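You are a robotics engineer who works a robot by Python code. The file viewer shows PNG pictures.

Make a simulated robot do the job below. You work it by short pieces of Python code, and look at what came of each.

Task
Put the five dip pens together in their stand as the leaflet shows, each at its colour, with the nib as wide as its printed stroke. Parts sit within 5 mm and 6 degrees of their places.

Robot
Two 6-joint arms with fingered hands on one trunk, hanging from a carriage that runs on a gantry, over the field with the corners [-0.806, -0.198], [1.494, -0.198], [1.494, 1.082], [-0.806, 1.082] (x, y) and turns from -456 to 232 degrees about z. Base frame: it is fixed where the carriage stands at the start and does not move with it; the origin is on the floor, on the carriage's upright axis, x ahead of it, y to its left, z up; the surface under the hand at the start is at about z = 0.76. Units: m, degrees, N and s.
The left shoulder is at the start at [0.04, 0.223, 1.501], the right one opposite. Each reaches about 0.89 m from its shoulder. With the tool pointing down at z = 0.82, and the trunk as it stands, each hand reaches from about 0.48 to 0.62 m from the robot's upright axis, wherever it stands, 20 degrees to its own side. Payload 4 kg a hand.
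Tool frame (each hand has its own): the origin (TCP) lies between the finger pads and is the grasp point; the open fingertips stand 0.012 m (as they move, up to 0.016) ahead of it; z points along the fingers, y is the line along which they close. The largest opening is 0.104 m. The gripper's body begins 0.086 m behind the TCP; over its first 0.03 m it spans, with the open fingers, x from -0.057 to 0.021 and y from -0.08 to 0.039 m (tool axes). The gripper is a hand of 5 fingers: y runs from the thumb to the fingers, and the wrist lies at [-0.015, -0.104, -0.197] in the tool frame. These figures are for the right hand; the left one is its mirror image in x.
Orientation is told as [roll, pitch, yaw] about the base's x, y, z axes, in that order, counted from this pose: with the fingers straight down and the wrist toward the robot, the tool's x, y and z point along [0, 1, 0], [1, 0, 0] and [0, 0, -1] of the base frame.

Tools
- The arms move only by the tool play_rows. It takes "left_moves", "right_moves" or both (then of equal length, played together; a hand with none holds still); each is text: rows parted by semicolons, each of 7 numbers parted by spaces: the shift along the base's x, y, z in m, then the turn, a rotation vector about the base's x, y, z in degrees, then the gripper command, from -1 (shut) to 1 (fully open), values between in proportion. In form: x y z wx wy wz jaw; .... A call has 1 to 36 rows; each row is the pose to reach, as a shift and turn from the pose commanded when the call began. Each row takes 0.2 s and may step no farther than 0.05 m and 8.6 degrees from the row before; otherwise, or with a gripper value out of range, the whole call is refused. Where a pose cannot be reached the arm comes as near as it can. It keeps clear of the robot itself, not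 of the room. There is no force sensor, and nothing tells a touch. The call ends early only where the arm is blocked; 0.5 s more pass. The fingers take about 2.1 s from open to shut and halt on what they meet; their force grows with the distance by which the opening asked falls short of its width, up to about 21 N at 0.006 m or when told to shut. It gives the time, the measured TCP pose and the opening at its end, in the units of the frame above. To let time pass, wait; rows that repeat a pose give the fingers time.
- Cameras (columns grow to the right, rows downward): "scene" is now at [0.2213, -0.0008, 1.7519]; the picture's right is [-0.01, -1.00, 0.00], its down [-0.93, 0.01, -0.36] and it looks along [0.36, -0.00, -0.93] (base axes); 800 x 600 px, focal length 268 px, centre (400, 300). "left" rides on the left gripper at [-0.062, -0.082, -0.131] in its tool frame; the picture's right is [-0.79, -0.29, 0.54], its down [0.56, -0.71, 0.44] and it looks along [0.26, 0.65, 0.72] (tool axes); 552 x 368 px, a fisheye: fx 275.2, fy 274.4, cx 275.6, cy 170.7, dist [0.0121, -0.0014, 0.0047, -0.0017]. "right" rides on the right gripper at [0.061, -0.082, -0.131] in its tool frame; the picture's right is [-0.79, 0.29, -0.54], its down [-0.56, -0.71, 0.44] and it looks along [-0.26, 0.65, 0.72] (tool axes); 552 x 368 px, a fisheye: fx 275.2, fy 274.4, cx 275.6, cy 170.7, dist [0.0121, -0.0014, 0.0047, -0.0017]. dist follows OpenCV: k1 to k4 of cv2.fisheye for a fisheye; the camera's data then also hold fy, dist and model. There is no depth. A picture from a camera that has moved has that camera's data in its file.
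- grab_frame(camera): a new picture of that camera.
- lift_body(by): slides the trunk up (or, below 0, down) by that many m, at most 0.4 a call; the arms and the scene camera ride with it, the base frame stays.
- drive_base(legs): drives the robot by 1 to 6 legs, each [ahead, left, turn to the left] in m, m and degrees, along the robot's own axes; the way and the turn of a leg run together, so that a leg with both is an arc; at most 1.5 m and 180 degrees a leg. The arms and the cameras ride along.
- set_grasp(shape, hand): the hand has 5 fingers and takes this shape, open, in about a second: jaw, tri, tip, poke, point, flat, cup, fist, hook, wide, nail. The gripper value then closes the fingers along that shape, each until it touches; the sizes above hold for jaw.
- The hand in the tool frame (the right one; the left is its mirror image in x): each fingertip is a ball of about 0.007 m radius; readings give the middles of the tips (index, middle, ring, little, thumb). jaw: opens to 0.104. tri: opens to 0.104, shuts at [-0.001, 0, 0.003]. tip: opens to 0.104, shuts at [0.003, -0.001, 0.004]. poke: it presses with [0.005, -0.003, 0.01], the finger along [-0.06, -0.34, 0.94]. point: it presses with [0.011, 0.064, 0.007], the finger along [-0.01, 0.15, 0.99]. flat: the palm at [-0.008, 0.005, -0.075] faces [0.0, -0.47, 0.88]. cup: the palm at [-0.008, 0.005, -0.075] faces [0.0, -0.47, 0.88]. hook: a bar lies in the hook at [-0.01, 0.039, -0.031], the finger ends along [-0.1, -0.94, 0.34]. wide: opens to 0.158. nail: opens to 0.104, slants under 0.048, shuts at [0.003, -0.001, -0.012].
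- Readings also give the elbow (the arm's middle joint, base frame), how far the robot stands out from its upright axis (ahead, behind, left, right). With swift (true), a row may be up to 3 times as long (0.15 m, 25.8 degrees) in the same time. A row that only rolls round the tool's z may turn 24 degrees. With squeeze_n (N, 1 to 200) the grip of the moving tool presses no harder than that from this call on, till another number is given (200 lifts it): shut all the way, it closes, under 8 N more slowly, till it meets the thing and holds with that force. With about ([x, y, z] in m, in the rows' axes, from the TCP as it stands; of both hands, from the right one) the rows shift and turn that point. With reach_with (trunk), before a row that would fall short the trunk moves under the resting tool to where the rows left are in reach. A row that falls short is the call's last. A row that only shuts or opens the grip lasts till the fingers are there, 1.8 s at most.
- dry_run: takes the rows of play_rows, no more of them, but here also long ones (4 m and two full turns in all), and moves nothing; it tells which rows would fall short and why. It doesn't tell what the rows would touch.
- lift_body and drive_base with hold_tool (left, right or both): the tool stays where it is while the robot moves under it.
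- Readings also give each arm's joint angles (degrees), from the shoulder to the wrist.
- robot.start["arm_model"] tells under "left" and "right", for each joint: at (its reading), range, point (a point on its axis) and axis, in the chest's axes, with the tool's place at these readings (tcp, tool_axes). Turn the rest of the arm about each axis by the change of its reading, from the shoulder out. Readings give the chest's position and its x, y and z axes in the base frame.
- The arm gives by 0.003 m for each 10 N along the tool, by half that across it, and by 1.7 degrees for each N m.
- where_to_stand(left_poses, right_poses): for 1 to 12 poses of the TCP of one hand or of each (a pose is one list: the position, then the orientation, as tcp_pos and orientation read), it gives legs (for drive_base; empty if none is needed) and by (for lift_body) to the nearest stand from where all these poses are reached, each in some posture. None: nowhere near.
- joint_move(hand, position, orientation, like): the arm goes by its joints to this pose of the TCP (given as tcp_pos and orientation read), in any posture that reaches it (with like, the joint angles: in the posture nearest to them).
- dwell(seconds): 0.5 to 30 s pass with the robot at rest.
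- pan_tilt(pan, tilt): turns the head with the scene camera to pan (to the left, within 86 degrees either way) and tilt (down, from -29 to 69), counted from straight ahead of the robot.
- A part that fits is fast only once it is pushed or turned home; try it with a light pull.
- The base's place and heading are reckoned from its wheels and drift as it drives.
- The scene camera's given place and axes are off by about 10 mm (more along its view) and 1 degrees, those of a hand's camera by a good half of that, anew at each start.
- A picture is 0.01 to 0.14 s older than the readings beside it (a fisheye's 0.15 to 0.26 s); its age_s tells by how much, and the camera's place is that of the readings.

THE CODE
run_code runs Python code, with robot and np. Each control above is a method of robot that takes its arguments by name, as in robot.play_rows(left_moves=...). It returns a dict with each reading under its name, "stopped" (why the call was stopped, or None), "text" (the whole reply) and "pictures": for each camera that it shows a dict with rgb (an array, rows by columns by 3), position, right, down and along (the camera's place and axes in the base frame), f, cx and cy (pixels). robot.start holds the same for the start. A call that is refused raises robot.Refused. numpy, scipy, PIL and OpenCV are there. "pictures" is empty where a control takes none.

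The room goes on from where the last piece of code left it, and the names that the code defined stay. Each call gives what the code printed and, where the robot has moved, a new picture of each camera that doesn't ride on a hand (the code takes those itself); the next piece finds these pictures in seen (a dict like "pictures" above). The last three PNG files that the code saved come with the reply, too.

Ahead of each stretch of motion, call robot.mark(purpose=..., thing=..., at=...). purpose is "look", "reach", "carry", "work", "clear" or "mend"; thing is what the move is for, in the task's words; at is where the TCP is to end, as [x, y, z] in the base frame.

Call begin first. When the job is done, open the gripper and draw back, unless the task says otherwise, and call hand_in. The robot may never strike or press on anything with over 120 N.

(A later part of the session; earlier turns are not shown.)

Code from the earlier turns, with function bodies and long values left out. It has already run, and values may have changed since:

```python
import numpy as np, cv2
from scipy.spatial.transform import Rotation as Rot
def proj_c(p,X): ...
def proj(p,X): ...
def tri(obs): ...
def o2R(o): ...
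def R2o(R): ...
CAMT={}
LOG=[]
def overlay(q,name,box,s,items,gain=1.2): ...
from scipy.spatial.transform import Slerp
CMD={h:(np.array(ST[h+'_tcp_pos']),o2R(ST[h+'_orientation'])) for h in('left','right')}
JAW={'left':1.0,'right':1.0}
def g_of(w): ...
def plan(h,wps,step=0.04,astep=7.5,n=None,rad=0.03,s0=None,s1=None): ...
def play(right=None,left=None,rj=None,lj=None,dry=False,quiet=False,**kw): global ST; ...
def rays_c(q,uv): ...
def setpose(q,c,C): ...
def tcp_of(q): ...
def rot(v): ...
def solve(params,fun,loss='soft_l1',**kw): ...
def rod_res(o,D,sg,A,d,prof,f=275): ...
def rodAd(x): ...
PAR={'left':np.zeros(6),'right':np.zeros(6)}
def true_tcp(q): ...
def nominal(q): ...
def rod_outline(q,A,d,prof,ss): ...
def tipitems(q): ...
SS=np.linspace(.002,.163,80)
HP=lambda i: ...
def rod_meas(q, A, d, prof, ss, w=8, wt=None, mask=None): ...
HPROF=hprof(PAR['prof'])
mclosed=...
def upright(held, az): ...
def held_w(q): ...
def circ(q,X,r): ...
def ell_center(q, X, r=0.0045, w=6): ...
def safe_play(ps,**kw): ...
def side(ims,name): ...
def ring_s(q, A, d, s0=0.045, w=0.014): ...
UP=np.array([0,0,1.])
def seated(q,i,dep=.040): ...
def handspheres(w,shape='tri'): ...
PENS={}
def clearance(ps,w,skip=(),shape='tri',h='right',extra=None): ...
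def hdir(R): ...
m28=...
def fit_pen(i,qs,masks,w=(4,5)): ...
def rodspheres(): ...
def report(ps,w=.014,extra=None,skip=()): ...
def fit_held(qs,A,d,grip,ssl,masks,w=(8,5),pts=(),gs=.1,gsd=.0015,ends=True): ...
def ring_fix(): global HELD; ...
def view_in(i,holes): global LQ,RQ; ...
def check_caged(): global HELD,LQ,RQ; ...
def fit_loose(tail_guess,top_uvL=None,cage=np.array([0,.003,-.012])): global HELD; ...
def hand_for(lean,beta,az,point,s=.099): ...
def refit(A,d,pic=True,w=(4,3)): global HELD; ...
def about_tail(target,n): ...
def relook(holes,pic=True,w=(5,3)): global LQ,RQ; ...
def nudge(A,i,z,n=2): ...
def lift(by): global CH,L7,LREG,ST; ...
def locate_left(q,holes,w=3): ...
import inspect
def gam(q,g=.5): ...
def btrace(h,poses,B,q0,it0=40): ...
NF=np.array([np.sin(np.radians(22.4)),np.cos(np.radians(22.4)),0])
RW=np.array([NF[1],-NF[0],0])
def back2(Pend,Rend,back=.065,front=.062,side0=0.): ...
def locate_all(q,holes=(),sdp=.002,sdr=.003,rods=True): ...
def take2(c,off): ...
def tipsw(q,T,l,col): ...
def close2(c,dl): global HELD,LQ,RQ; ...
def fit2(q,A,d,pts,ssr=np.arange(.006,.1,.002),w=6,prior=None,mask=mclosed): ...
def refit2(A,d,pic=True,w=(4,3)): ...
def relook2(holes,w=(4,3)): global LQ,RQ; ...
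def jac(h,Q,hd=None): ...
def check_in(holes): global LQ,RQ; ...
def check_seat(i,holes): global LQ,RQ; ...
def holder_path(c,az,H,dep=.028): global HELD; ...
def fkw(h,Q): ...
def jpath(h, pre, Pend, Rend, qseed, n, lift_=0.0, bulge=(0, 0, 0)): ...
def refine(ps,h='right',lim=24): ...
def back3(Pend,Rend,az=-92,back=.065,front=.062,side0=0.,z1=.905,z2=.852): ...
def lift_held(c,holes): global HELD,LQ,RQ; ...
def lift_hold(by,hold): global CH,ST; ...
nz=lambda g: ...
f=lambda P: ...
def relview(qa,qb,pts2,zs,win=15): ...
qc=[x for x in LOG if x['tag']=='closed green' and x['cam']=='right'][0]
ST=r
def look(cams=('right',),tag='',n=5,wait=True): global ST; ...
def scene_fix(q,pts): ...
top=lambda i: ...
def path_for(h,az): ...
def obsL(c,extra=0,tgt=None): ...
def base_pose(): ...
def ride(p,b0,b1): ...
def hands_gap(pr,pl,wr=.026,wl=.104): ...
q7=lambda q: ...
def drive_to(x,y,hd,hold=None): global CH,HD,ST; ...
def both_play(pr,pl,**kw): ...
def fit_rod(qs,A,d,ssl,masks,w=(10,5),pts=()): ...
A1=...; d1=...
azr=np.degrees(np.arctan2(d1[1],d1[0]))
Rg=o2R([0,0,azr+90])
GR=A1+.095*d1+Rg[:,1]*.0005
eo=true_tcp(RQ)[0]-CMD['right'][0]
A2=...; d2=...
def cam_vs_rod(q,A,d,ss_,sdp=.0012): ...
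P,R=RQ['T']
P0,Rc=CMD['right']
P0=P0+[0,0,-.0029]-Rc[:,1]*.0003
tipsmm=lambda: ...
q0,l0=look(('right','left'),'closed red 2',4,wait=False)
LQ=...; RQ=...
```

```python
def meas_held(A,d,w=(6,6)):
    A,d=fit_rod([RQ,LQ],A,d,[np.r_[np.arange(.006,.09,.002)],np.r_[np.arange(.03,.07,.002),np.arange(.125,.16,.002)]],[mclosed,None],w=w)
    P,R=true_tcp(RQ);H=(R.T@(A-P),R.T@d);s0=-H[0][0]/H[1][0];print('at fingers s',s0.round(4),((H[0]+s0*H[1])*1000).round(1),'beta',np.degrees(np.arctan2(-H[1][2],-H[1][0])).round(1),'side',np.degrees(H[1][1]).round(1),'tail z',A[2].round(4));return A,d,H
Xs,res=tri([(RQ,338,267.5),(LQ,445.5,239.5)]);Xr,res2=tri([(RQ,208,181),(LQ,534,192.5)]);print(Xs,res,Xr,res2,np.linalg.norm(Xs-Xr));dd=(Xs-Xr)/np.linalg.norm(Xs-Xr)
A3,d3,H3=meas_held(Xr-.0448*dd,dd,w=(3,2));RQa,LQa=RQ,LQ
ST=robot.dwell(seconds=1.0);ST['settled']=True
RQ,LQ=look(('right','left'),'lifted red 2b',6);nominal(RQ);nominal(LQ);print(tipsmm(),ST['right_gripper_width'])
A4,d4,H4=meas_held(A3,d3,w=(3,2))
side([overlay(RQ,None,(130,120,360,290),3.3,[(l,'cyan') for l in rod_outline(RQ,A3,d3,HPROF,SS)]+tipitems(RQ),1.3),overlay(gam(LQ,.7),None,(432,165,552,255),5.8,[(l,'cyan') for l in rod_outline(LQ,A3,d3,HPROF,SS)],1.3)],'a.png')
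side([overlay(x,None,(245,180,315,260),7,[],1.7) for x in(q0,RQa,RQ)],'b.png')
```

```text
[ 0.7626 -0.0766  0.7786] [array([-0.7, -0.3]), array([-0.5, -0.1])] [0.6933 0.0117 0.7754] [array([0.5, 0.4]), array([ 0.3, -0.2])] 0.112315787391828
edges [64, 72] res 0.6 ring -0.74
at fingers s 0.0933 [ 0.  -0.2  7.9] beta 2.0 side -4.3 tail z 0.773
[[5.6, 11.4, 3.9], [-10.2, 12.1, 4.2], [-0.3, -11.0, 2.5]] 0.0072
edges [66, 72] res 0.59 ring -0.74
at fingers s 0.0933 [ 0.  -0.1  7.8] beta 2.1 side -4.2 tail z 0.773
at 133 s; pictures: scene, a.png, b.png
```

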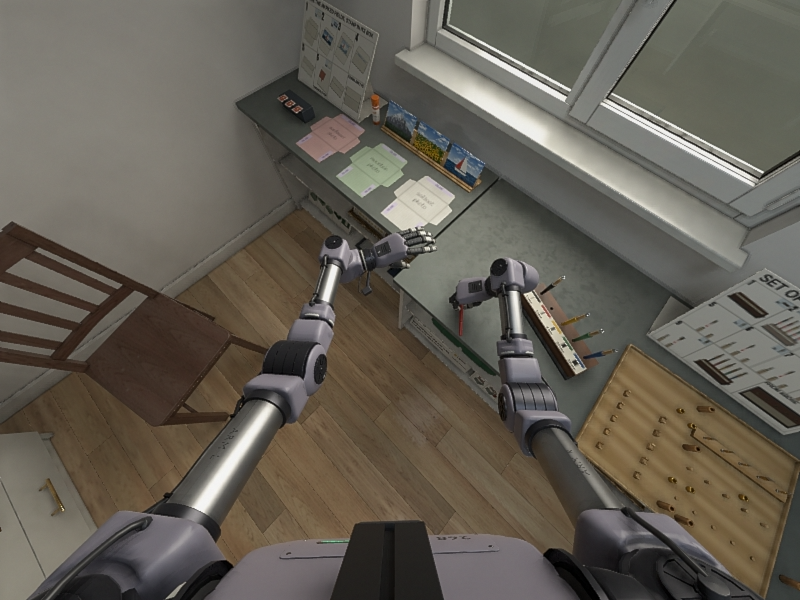

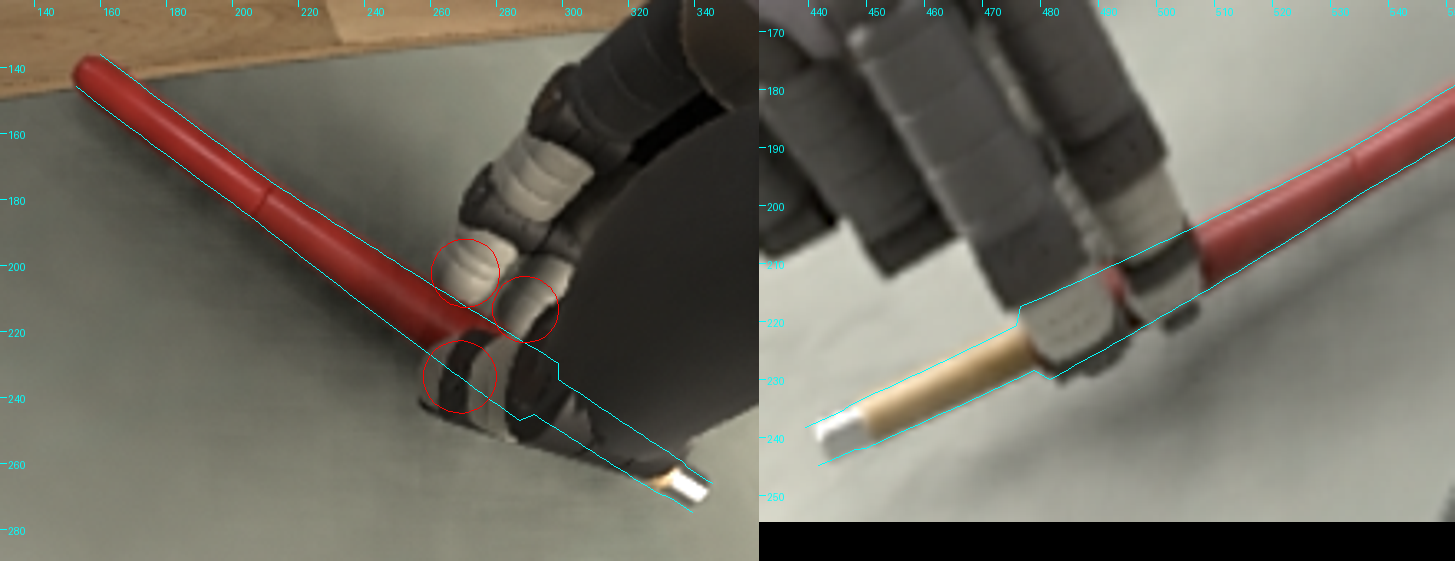

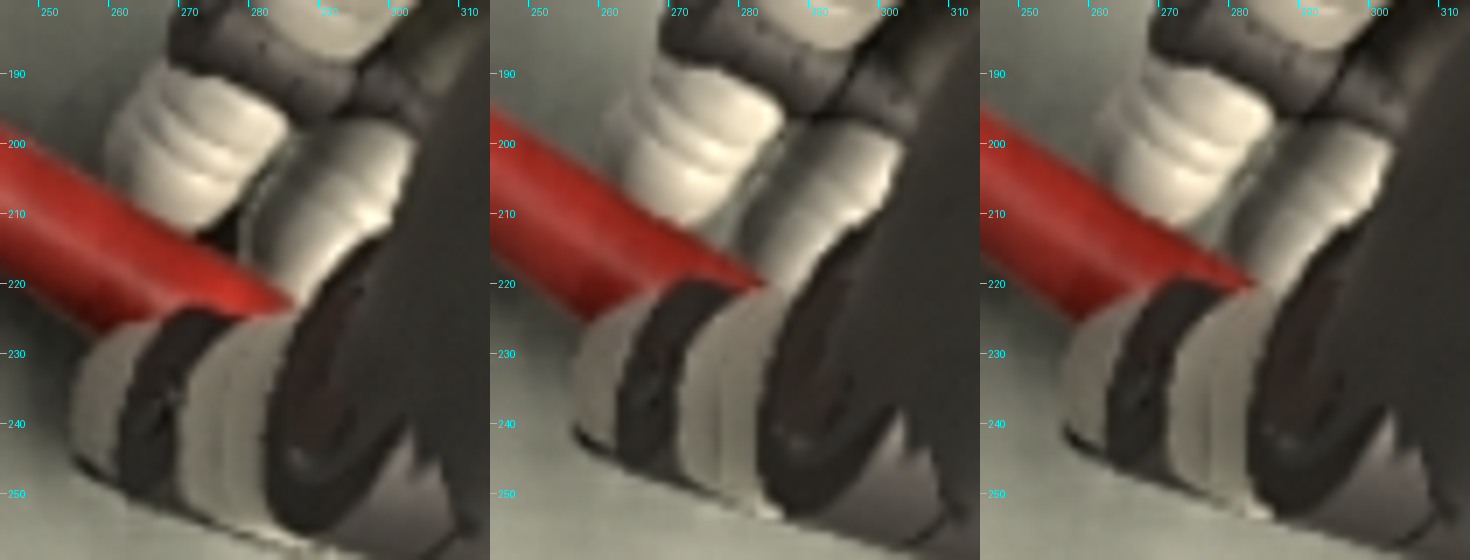

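```python
P1,Rc=CMD['right'];robot.mark(purpose="mend",thing="red pen holder",at=list(P1-[0,0,.012]))
Pl=P1-[0,0,.0083];Pg=P1-[0,0,.0123]+d4*[.005,.005,0]
play([(P1-[0,0,.005],Rc),(Pl,Rc),(Pl,Rc),(Pg,Rc)],rj=[-1,-1,g_of(.019),g_of(.019)]);print(tipsmm())
RQ,LQ=look(('right','left'),'regrip red',6);nominal(RQ);nominal(LQ);print(tipsmm(),ST['right_gripper_width'],ST['right_tcp_pos'])
A5,d5,H5=meas_held(A4-[0,0,.0078],d4)
side([overlay(RQ,None,(130,120,360,290),3.3,[(l,'cyan') for l in rod_outline(RQ,A5,d5,HPROF,SS)]+tipitems(RQ),1.3),overlay(gam(LQ,.7),None,(462,195,532,255),9.4,[(l,'cyan') for l in rod_outline(LQ,A5,d5,HPROF,SS)],1.4)],'a.png')
```

```text
right n 4 t 135.5 pos [0.7274, -0.0294, 0.7722] err mm [ 0.8 -2.2  1.5] deg [ 0.21  0.06 -0.17] w 0.0187 q [25.4, 6.7, 0.0, 63.2, 42.9, -89.0, -90.5] chest [0.5306, 0.4923, 1.3392]
[[6.5, 16.6, 4.1], [-9.6, 16.0, 4.2], [-0.3, -16.5, 2.5]]
[[6.5, 16.6, 4.1], [-9.6, 16.0, 4.2], [-0.3, -16.5, 2.5]] 0.0187 [0.7274, -0.0294, 0.7722]
edges [54, 55] res 0.86 ring -0.81
at fingers s 0.099 [ 0.  -0.2  6.6] beta 3.0 side -5.0 tail z 0.7605
at 136 s; pictures: scene, a.png
```

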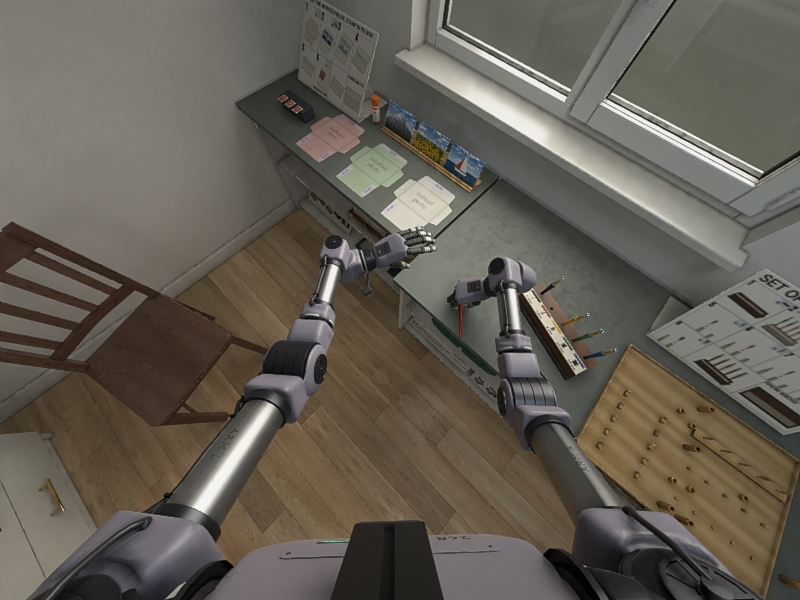

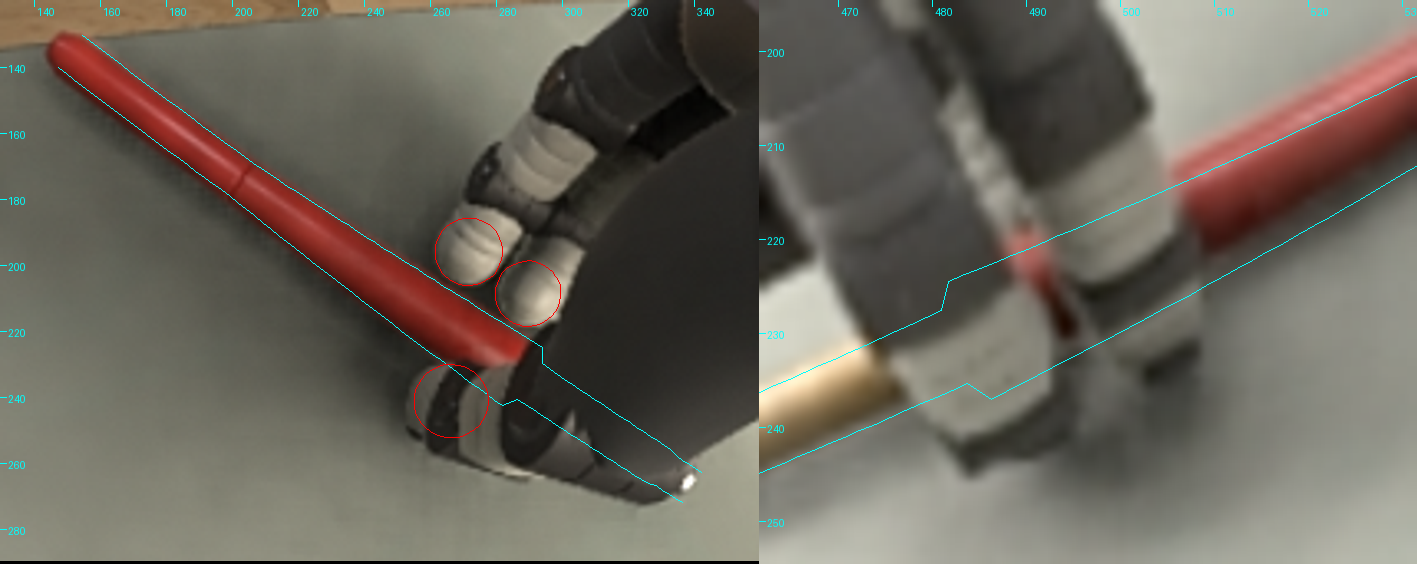

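```python
P0,Rc=CMD['right']
play([(P0,Rc)]*3,rj=-1,squeeze_n=9);print(tipsmm())
assert ST['right_gripper_width']>.006
play([(P0+[0,0,z],Rc) for z in(.004,.012)])
RQ,LQ=look(('right','left'),'lifted red 3',6);nominal(RQ);nominal(LQ);print(tipsmm(),ST['right_gripper_width'])
def meas_held(A,d,w=(6,4)):
    A,d=fit_rod([RQ,LQ],A,d,[np.r_[np.arange(.006,.09,.002)],np.r_[np.arange(.04,.07,.002),np.arange(.128,.16,.001)]],[mclosed,None],w=w)
    P,R=true_tcp(RQ);H=(R.T@(A-P),R.T@d);s0=-H[0][0]/H[1][0];print('at fingers s',s0.round(4),((H[0]+s0*H[1])*1000).round(1),'beta',np.degrees(np.arctan2(-H[1][2],-H[1][0])).round(1),'side',np.degrees(H[1][1]).round(1),'tail z',A[2].round(4));return A,d,H
A6,d6,H6=meas_held(A4+[0,0,.003],d4,w=(5,2.5))
side([overlay(RQ,None,(130,120,360,290),3.3,[(l,'cyan') for l in rod_outline(RQ,A6,d6,HPROF,SS)]+tipitems(RQ),1.3),overlay(gam(LQ,.7),None,(432,165,552,255),5.8,[(l,'cyan') for l in rod_outline(LQ,A6,d6,HPROF,SS)],1.3)],'a.png')
side([overlay(x,None,(245,180,315,260),7,[],1.7) for x in(RQa,RQ,qc)],'b.png')
```

```text
right n 3 t 137.1 pos [0.7269, -0.0298, 0.772] err mm [ 0.3 -2.6  1.3] deg [ 0.21  0.06 -0.17] w 0.0101 q [25.4, 6.8, 0.0, 63.2, 42.9, -89.0, -90.5] chest [0.5306, 0.4923, 1.3391]
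[[6.1, 11.4, 3.7], [-10.0, 10.6, 3.5], [0.3, -13.0, 2.7]]
right n 2 t 137.9 pos [0.7282, -0.0304, 0.7845] err mm [ 1.6 -3.2  1.8] deg [ 0.21  0.06 -0.17] w 0.0096 q [24.7, 7.0, 0.0, 66.5, 43.1, -90.8, -88.8] chest [0.5306, 0.4923, 1.3391]
[[6.1, 11.4, 3.7], [-10.0, 10.6, 3.5], [0.3, -13.0, 2.7]] 0.0096
edges [76, 86] res 0.66 ring -0.8
at fingers s 0.0991 [ 0.  -0.4  5. ] beta 2.1 side -4.3 tail z 0.7759
at 138 s; pictures: scene, a.png, b.png
```

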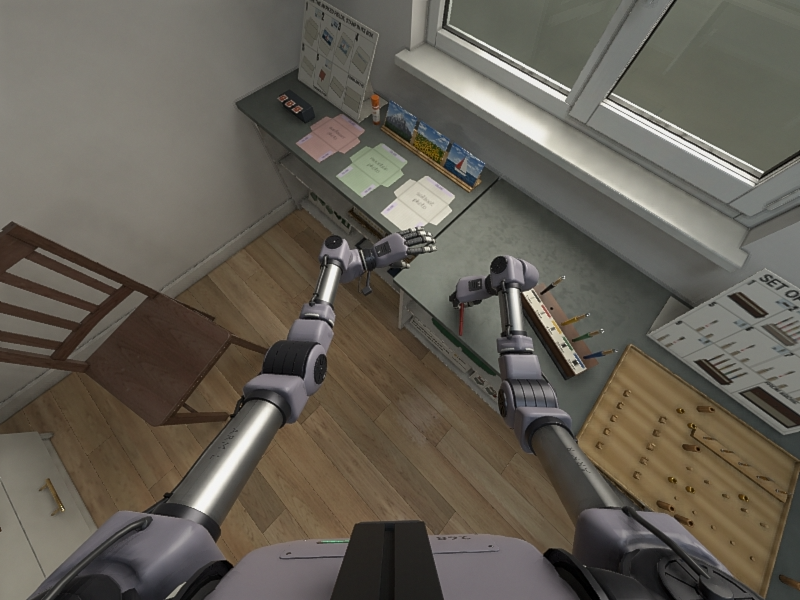

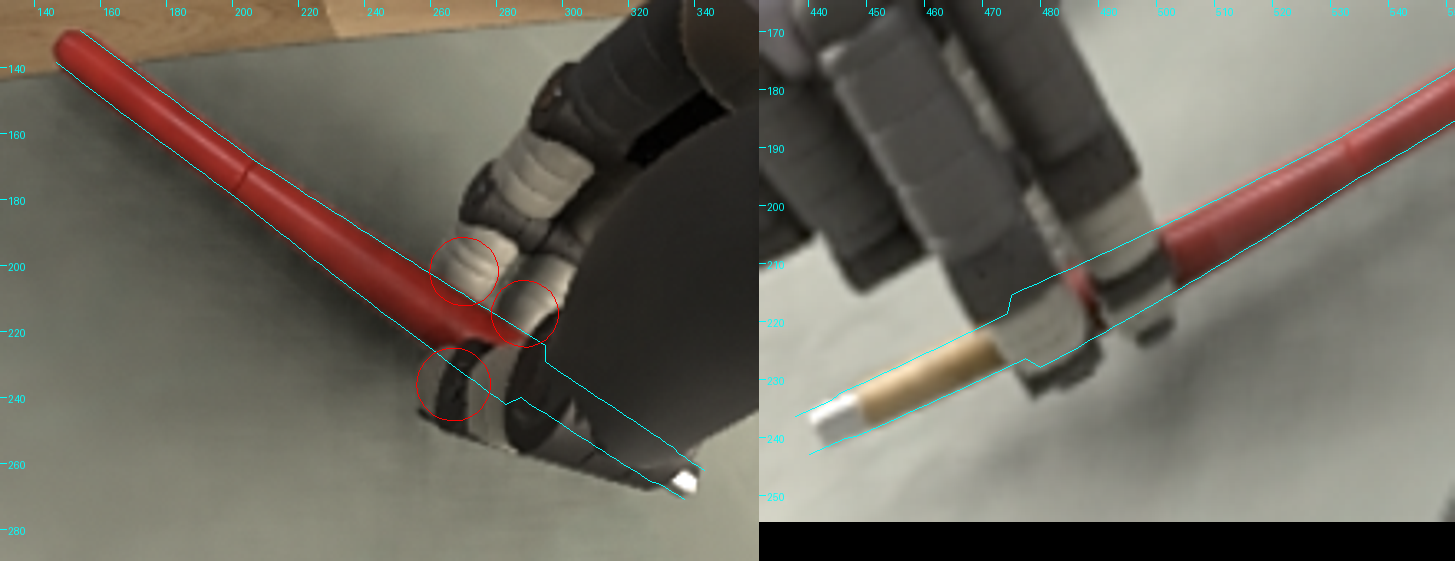

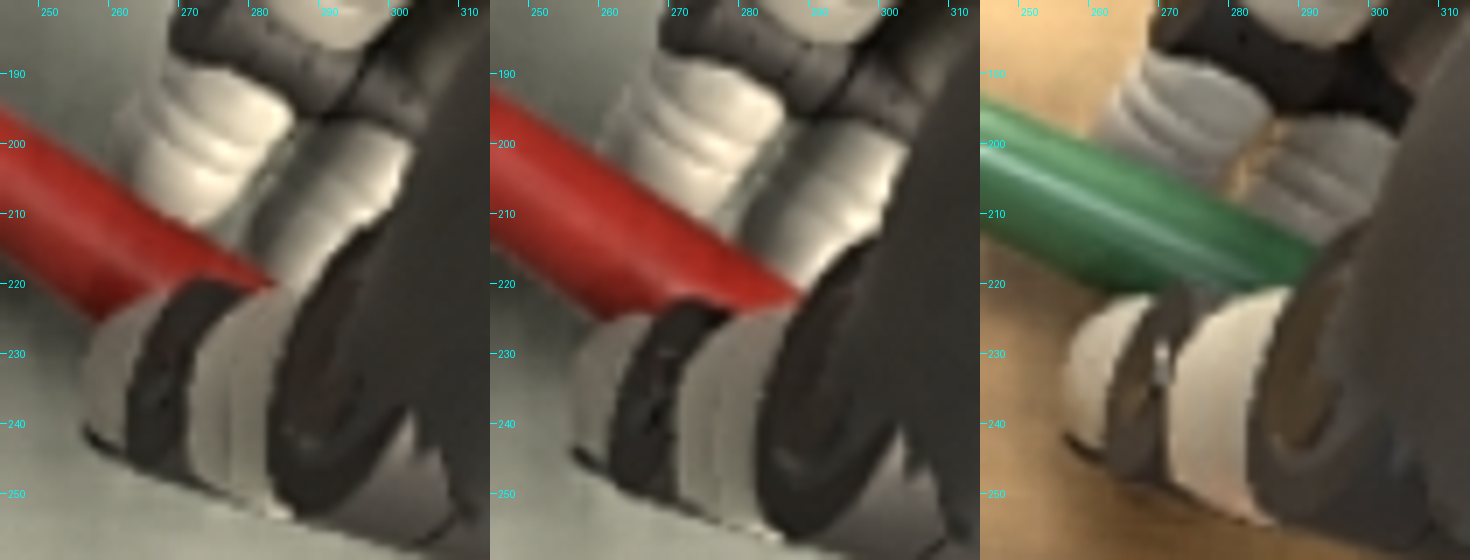

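```python
HELD=H6;P0,R0_=CMD['right']
def carry3(az,gap=.009):
    Re=upright(HELD,az);Pe=HP(1)+[0,0,gap]-Re@HELD[0];sl=Slerp([0,1],Rot.from_matrix([R0_,Re]));w3=Pe-hdir(Re)*.075+[0,0,.01]
    w1=P0+(w3-P0)*.1;w1[2]=.815;w2=P0+(w3-P0)*.55;w2[2]=.885
    return refine(plan('right',[(w1,sl(.06).as_matrix()),(w2,sl(.55).as_matrix()),(w3,sl(.97).as_matrix()),(Pe+[0,0,.003],Re),(Pe,Re)],rad=.035,step=.035),lim=20)
def stand_gap(X,r=0):
    # distance of points to the stand's block
    v=X-HP(2);a=np.abs(v@RW)-.145;f=v@NF;b=np.maximum(f-.062,-.03-f);c=X[:,2]-.8075;d=np.c_[a,b,c]
    return (np.linalg.norm(np.maximum(d,0),axis=1)+np.minimum(d.max(1),0)-r)
for az in(-102,-106,-110):
    ps=carry3(az);Pe,Re=ps[-1];S=np.vstack([handspheres(.01),rodspheres()]);allp=ps+[(Pe-[0,0,.039],Re)]
    print(az,R2o(Re).round(0),clearance(ps,.01,extra=rodspheres())[-8:],clearance(allp[-1:],.022),'stand',[int(1000*stand_gap(P+S[:,:3]@R.T,S[:,3]).min()) for P,R in ps][-12:],int(1000*stand_gap(allp[-1][0]+handspheres(.02)[:,:3]@Re.T,handspheres(.02)[:,3]).min()),'low',round(min((P+S[:,:3]@R.T)[:,2].min() for P,R in ps),3),end=' ');report(allp,.01,extra=rodspheres())
ps=carry3(-106)
for P,R in ps: print(P.round(3),'tail',(P+R@HELD[0]).round(3))
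```

```text
-102 [-88.   4. -12.] [88. 83. 77. 64. 52. 32. 22. 16.] [10.] stand [90, 73, 64, 54, 47, 40, 34, 21, 16, 14, 11, 8] 46 low 0.782 n 22 pens 14.0 left hand 117 margin 24.0 sv 1.8 maxdq 17.0 end [ -12.   30.   73. -121.  -24.   64.]
-106 [-88.   4. -16.] [92. 91. 86. 77. 53. 34. 20. 14.] [8.] stand [104, 99, 86, 69, 60, 50, 41, 32, 16, 13, 11, 8] 46 low 0.782 n 21 pens 13.0 left hand 117 margin 24.0 sv 2.4 maxdq 18.0 end [ -10.   27.   72. -114.  -26.   55.]
-110 [-88.   4. -20.] [91. 89. 85. 80. 56. 32. 17. 13.] [6.] stand [105, 100, 87, 70, 61, 52, 42, 33, 16, 13, 11, 8] 46 low 0.782 n 21 pens 11.0 left hand 117 margin 24.0 sv 2.9 maxdq 17.0 end [  -9.   24.   72. -108.  -29.   48.]
[ 0.72  -0.031  0.794] tail [0.661 0.048 0.782]
[ 0.707 -0.038  0.813] tail [0.651 0.042 0.795]
[ 0.694 -0.046  0.826] tail [0.642 0.034 0.798]
[ 0.681 -0.052  0.836] tail [0.634 0.026 0.798]
[ 0.669 -0.059  0.846] tail [0.627 0.017 0.799]
[ 0.656 -0.066  0.857] tail [0.619 0.006 0.8  ]
[ 0.644 -0.073  0.867] tail [ 0.612 -0.006  0.802]
[ 0.632 -0.08   0.877] tail [ 0.604 -0.019  0.804]
[ 0.618 -0.088  0.886] tail [ 0.596 -0.033  0.806]
[ 0.604 -0.096  0.893] tail [ 0.586 -0.049  0.807]
[ 0.59  -0.104  0.9  ] tail [ 0.576 -0.066  0.809]
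[ 0.575 -0.112  0.907] tail [ 0.565 -0.084  0.812]
[ 0.568 -0.116  0.91 ] tail [ 0.559 -0.093  0.814]
[ 0.56  -0.12   0.913] tail [ 0.553 -0.102  0.816]
[ 0.553 -0.124  0.917] tail [ 0.548 -0.111  0.818]
[ 0.546 -0.128  0.92 ] tail [ 0.542 -0.121  0.821]
[ 0.531 -0.151  0.923] tail [ 0.529 -0.151  0.824]
[ 0.523 -0.179  0.921] tail [ 0.52  -0.182  0.821]
[ 0.517 -0.198  0.918] tail [ 0.515 -0.202  0.819]
[ 0.515 -0.206  0.915] tail [ 0.513 -0.211  0.816]
at 138 s; pictures: none, as the robot has not moved
```

```python
robot.mark(purpose="carry",thing="red pen holder",at=list(ps[-1][0]));safe_play(ps);TH=1;print(tipsmm())
RQ,LQ=look(('right','left'),'red over 1',8);nominal(LQ);locate_all(RQ,[1],rods=False,sdp=.002,sdr=.002);A,d=held_w(RQ)
it=lambda q:[(l,'cyan') for l in rod_outline(q,A,d,HPROF,SS)]+[(circ(q,HP(1),.005),'lime')]+sum([seated(q,i) for i in PENS],[])
side([overlay(RQ,None,(20,80,340,330),2.6,it(RQ),1.3),overlay(LQ,None,(390,40,520,180),4.7,it(LQ),1.4)],'a.png')
```

```text
right n 20 t 142.8 pos [0.5149, -0.2086, 0.9149] err mm [ 0.1 -2.4 -0.1] deg [0.5  0.02 0.3 ] w 0.0077 q [-13.1, 28.1, 0.0, 80.9, -99.3, -24.7, 41.1] chest [0.5305, 0.4923, 1.3391]
[[6.1, 11.4, 3.7], [-10.0, 10.6, 3.5], [0.3, -13.0, 2.7]]
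  locate rods/rings/holes 0 0 1 true-cmd [-1.8 -0.9 -1. ] true-read [-2.2  1.2 -0.9] [-0.    0.01 -0.  ] sd [0.7 1.8 0.7]
at 143 s; pictures: scene, a.png
```

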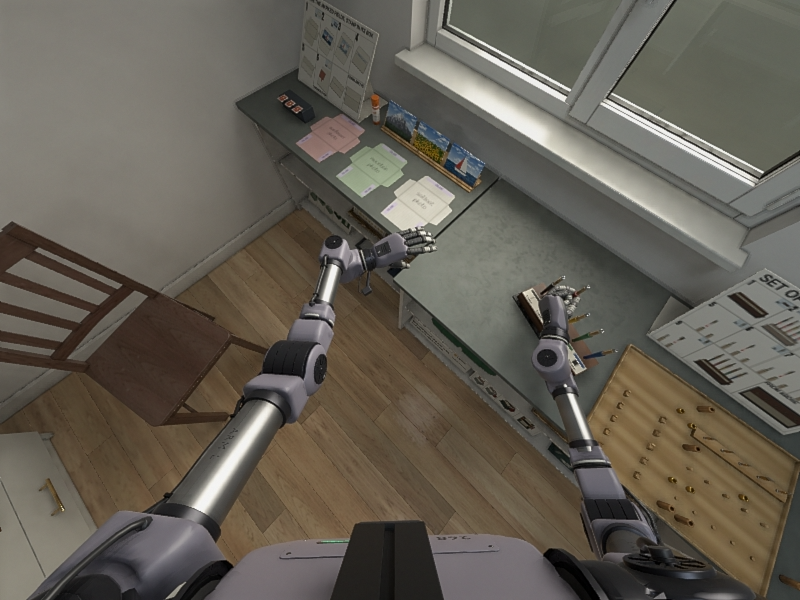

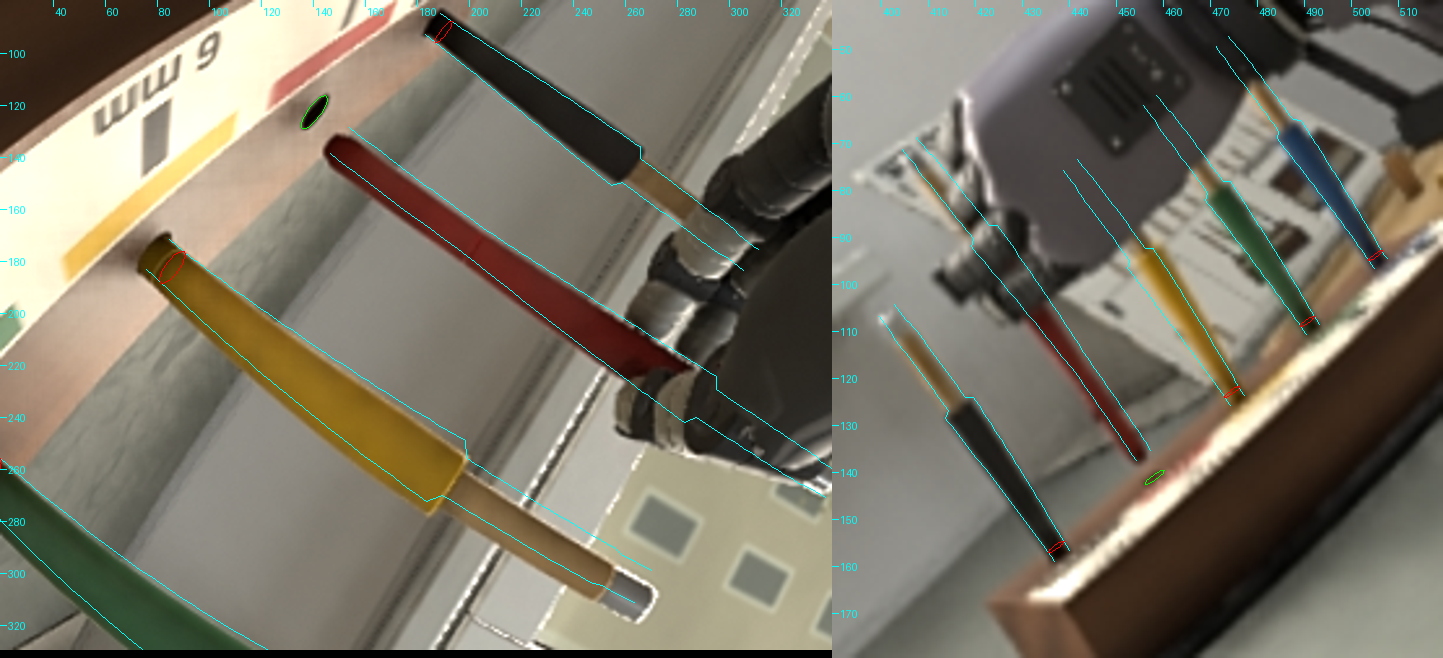

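```python
def locate_pens(q,pens,holes=(),sdp=.002,sdr=.003,mask=None,ss_=np.r_[np.arange(.047,.112,.003)],w=3,verbose=True):
    h=q['cam'];P0,R0_=tcp_of(q);x=np.zeros(6)
    def cam(x): R=rot(x[3:])@R0_;return P0+x[:3]+R@CAMT[h][0],R@CAMT[h][1]
    for itn in range(2):
        setpose(q,*cam(x));ob=[];ho=[]
        for i in pens:
            A=HP(i)-[0,0,.04];e=rod_meas(q,A,UP,HPROF,ss_,w=w if itn==0 else 1.5,wt=1,mask=mask)
            if len(e)>6: ob.append((A,rays_c(q,e[:,:2]),e[:,2]))
        for i in holes:
            o=ell_center(q,HP(i),w=6 if h=='right' else 2)
            if o is not None: ho.append((HP(i),o[0]))
        def f(P):
            c,C_=cam(P['x']);return np.concatenate([rod_res(c,D@C_.T,sg,A,UP,HPROF)/1.0 for A,D,sg in ob]+[(proj_c(q,(X-c)@C_)[0]-uv)/.2 for X,uv in ho]+[P['x'][:3]/sdp,P['x'][3:]/sdr])
        x=solve({'x':x},f)[0]['x']
    setpose(q,*cam(x));q['T']=true_tcp(q)
    if verbose: print('  ',h,'pens',len(ob),'holes',len(ho),(x[:3]*1000).round(1),np.degrees(x[3:]).round(2))
locate_pens(RQ,[0,3],[1],mask=mclosed);locate_pens(LQ,[0,3,4],[])
A,d=refit2(*held_w(RQ),w=(5,3))
```

```text
right pens 2 holes 1 [-1.7 -1.2 -1.6] [ 0.06 -0.04 -0.07]
   left pens 3 holes 0 [-0.5  0.2 -2.3] [ 0.03 -0.13 -0.  ]
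  tail-hole [-3.2 -3.   7.8] lean [ 0.8 -0.5] at fingers s 0.098 [ 0.  -0.8  5.7] beta 2.4 side -3.5 fit 0.73 ring -0.42
at 143 s; pictures: a.png
```

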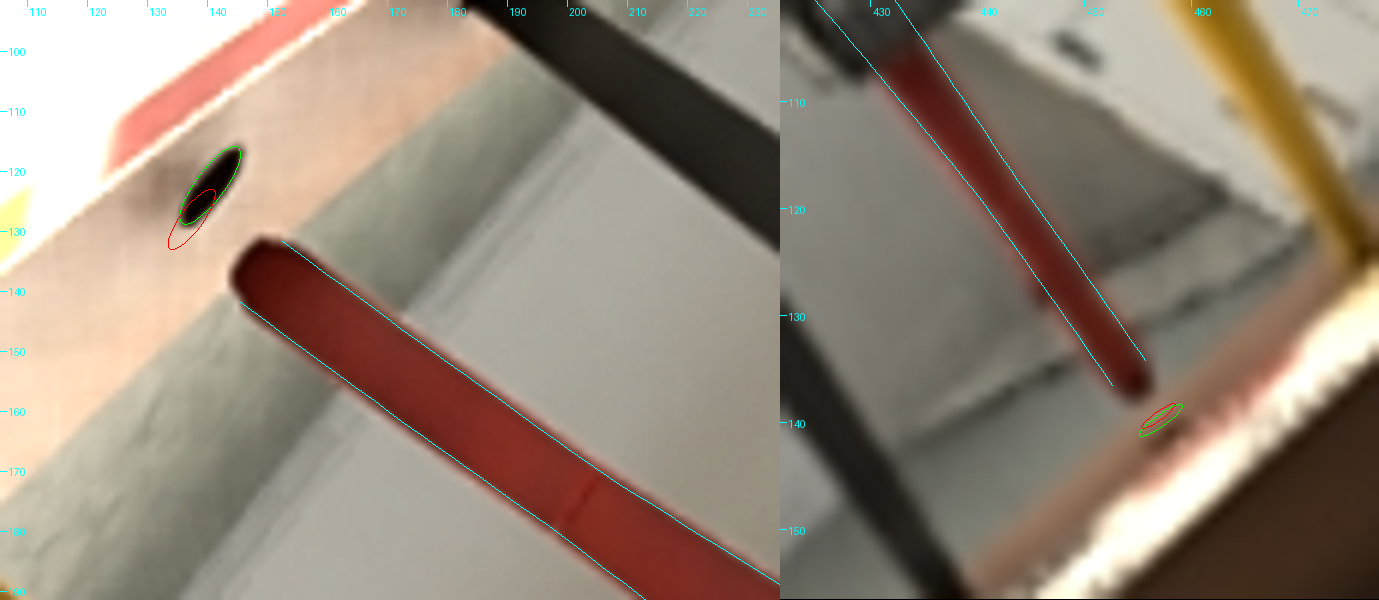

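```python
safe_play(nudge(A,1,.002,n=2))
def relook3():
    global RQ,LQ
    RQ,LQ=look(('right','left'),'red over 1',8);locate_pens(RQ,[0,3],[1],mask=mclosed);locate_pens(LQ,[0,3,4],[]);return refit2(*held_w(RQ),w=(4,2.5))
A,d=relook3()
```

```text
right n 2 t 144.2 pos [0.5183, -0.2047, 0.9099] err mm [ 0.3 -1.5  0.8] deg [0.5  0.02 0.3 ] w 0.0077 q [-12.8, 27.3, 0.0, 80.3, -100.9, -24.7, 42.0] chest [0.5306, 0.4924, 1.3391]
   right pens 2 holes 1 [-1.9 -2.1 -7.4] [ 0.05 -0.1  -0.07]
   left pens 3 holes 0 [-0.3  0.2 -2. ] [ 0.03 -0.11 -0.01]
  tail-hole [-0.2  0.2 -3. ] lean [ 0.8 -0.5] at fingers s 0.098 [ 0.  -1.   5.3] beta 2.4 side -3.5 fit 0.77 ring -0.4
at 145 s; pictures: scene, a.png
```

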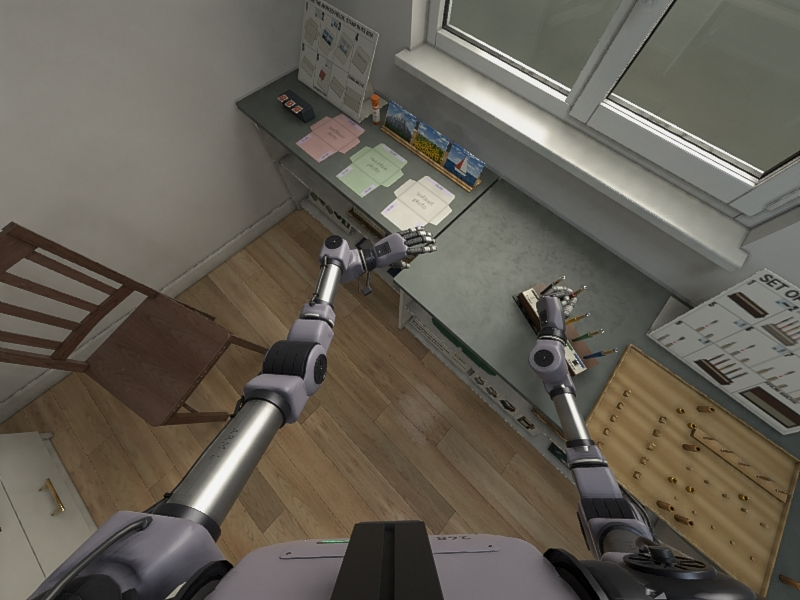

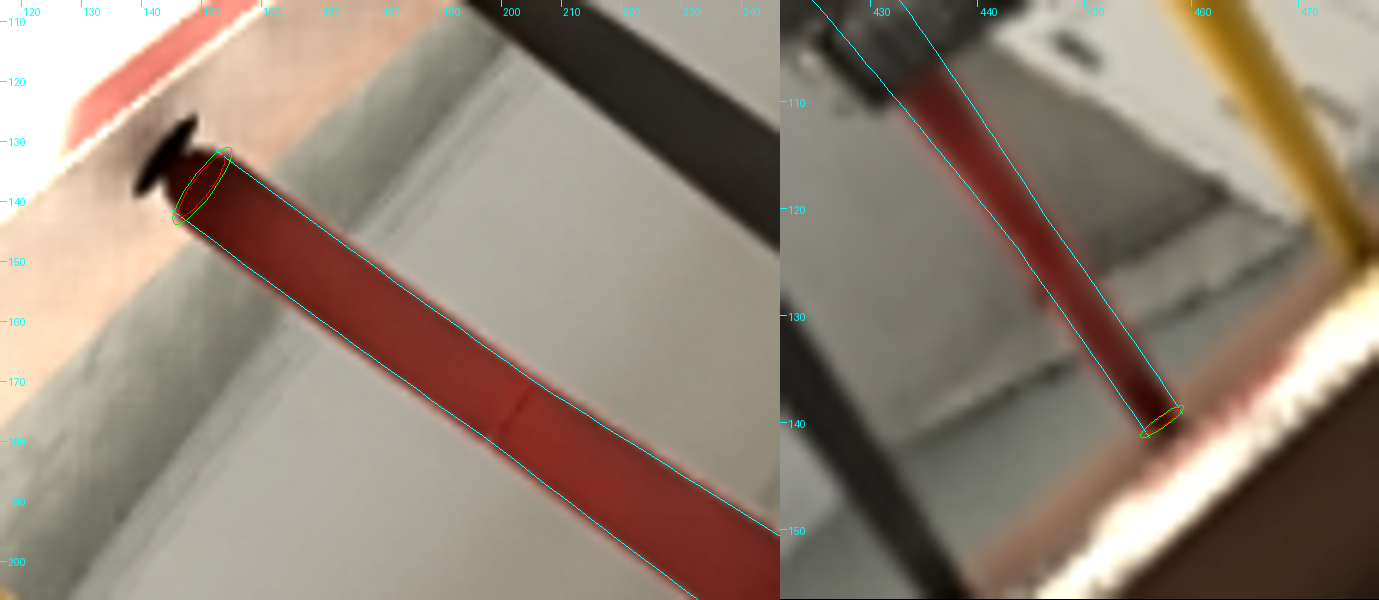

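```python
P0,Rc=CMD['right'];safe_play([(P0+[0,0,-z],Rc) for z in(.003,.007,.012)])
RQ,=look(('right',),'red in',4);nominal(RQ);RQ['T']=true_tcp(RQ);s_,v=ring_s(RQ,*held_w(RQ),w=.012);print('slid',round((s_-.0448)*1000,1),ST['right_gripper_width'])
if abs(s_-.0448)<.0015 and ST['right_gripper_width']>.006:
    P1=P0+[-.0003,.0002,-.036];safe_play([(P0+(P1-P0)*t,Rc) for t in(.5,.8,1)])
    robot.mark(purpose="clear",thing="red pen holder",at=list(P1));play([(P1,Rc)],rj=g_of(.021))
RQ,LQ=look(('right','left'),'red released',6);locate_pens(RQ,[0,3],[],mask=m28);locate_pens(LQ,[0,3,4],[])
it=lambda q:sum([seated(q,i) for i in range(5)],[])
side([overlay(RQ,None,(80,100,340,330),2.8,it(RQ),1.5),overlay(LQ,None,(390,40,520,180),4.6,it(LQ),1.4)],'a.png')
```

```text
right n 3 t 145.7 pos [0.5195, -0.2061, 0.8976] err mm [ 1.5 -2.9  0.5] deg [0.5  0.02 0.3 ] w 0.0078 q [-11.9, 26.8, 0.0, 77.6, -105.5, -24.9, 46.5] chest [0.5306, 0.4924, 1.3391]
slid -0.2 0.0078
right n 3 t 147.1 pos [0.521, -0.2051, 0.8748] err mm [ 3.3 -2.1  1.7] deg [0.5  0.02 0.3 ] w 0.0078 q [-10.5, 25.8, 0.0, 72.9, -113.7, -25.7, 54.2] chest [0.5306, 0.4923, 1.3391]
right n 1 t 148.6 pos [0.5214, -0.2048, 0.8747] err mm [ 3.7 -1.8  1.6] deg [0.5  0.02 0.3 ] w 0.0205 q [-10.5, 25.8, 0.0, 73.0, -113.6, -25.6, 54.1] chest [0.5306, 0.4924, 1.3391]
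   right pens 2 holes 0 [-3.  -1.4  1.7] [0.01 0.05 0.02]
   left pens 3 holes 0 [-0.6 -0.4 -1.1] [ 0.04 -0.04  0.06]
at 149 s; pictures: scene, a.png
```

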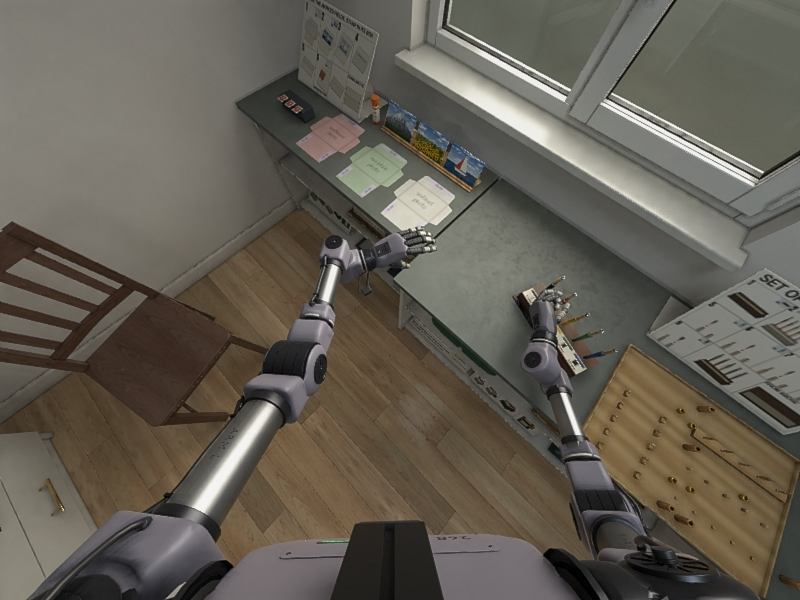

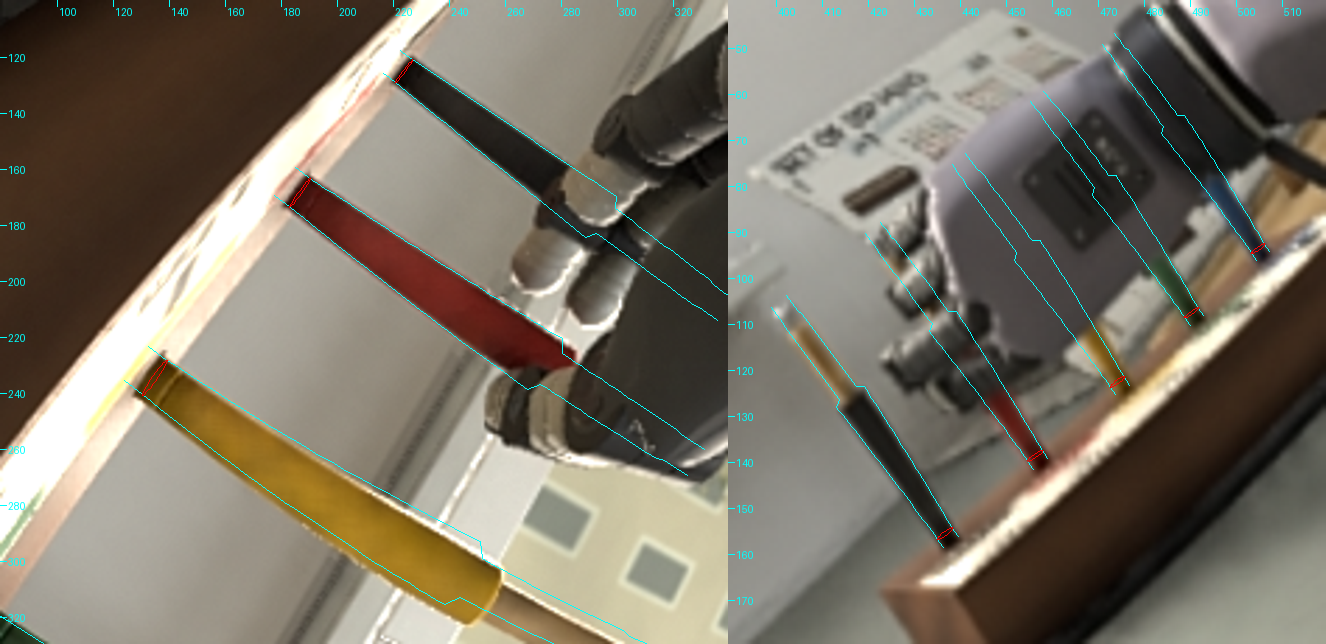

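```python
PENS[1]=PENS[2]
qr=[x for x in LOG if x['tag']=='red over 1' and x['cam']=='right'][0];ql=[x for x in LOG if x['tag']=='above red' and x['cam']=='left'][0];qd=[x for x in LOG if x['tag']=='dropped red' and x['cam']=='right'][0]
locate_pens(qd,[0,3],[1],mask=mclosed)
for i in(0,2,3):
    A,d,E=fit_pen(i,[qr,ql],[mclosed,None],w=(6,4))
    for q in(qr,qd):
        uv=proj(q,A+.045*d)[0]
        if 5<uv[0]<545 and 5<uv[1]<360:
            s_,v=ring_s(q,A,d,s0=.0465,w=.0045);print('   ring z over rim',round(((A+s_*d)[2]-HP(i)[2])*1000,1),round(float(v),2))
ims=[]
for q,i in((qd,0),(qd,2),(qd,3),(RQ,1)):
    c=proj(q,HP(i)+[0,0,.006])[0].astype(int);ims.append(overlay(gam(q,.5),None,(c[0]-18,c[1]-18,c[0]+18,c[1]+18),10,[(circ(q,HP(i),.005),'lime')],1.3))
side(ims,'a.png')
overlay(qd,'b.png',(0,80,340,368),4,sum([seated(qd,i) for i in(0,2,3)],[]),1.3)
```

```text
right pens 2 holes 1 [-1.8 -0.6 -2. ] [ 0.04 -0.09  0.01]
pen 0 at rim [ 0.4 -0.7  0. ] top [ -0.7   1.8 123.2] lean [-0.5  1.2] 0.700162330272712
   ring z over rim 5.4 -0.18
   ring z over rim 2.6 -0.2
pen 2 at rim [-0.2  0.3  0. ] top [ -3.2   6.  123.2] lean [-1.4  2.7] 1.0975225463737606
   ring z over rim 5.1 -0.73
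   ring z over rim 4.7 -0.55
pen 3 at rim [0.8 1.3 0. ] top [ -1.1  -1.9 123.2] lean [-0.9 -1.5] 0.9127709695140949
   ring z over rim 5.6 -0.76
   ring z over rim 2.6 -0.95
at 149 s; pictures: a.png, b.png
```

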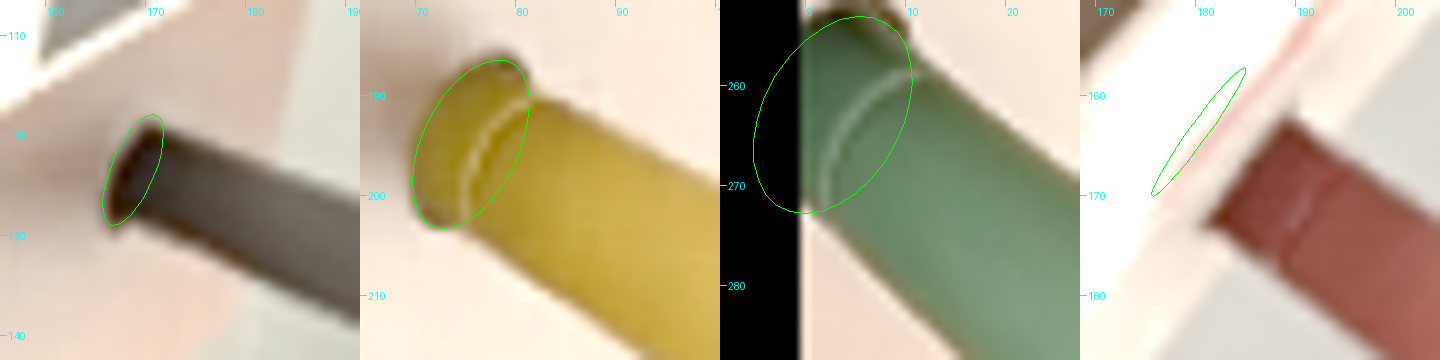

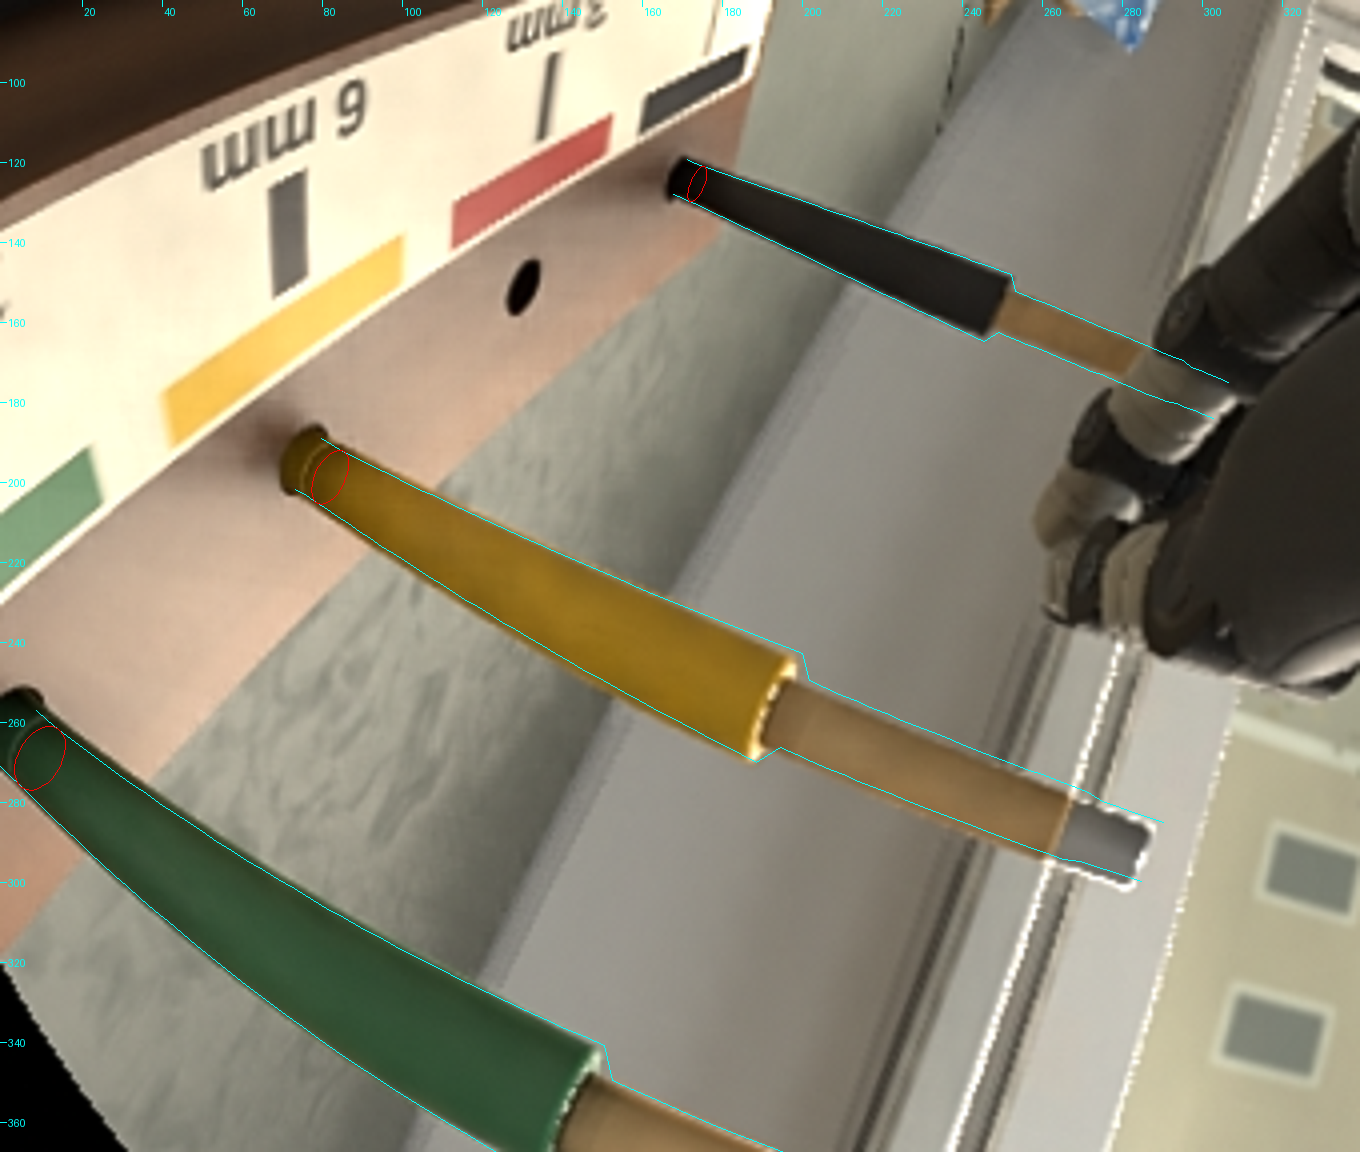

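```python
def byt(tag,cam,k=0): return [x for x in LOG if x['tag']==tag and x['cam']==cam][k]
ims=[overlay(byt('above red','right'),None,(335,285,425,345),7,[],1.5),overlay(byt('at red','right'),None,(360,265,450,325),7,[],1.5)]
side(ims,'a.png')
ims=[overlay(byt('above blue','right'),None,(335,315,415,360),8,[],1.5),overlay(byt('lifted green','right'),None,(345,260,425,305),8,[],1.5)]
side(ims,'b.png')
overlay(byt('above blue','right'),'c.png',(260,0,540,135),5,[],1.5)
```

```text
at 149 s; pictures: a.png, b.png, c.png
```

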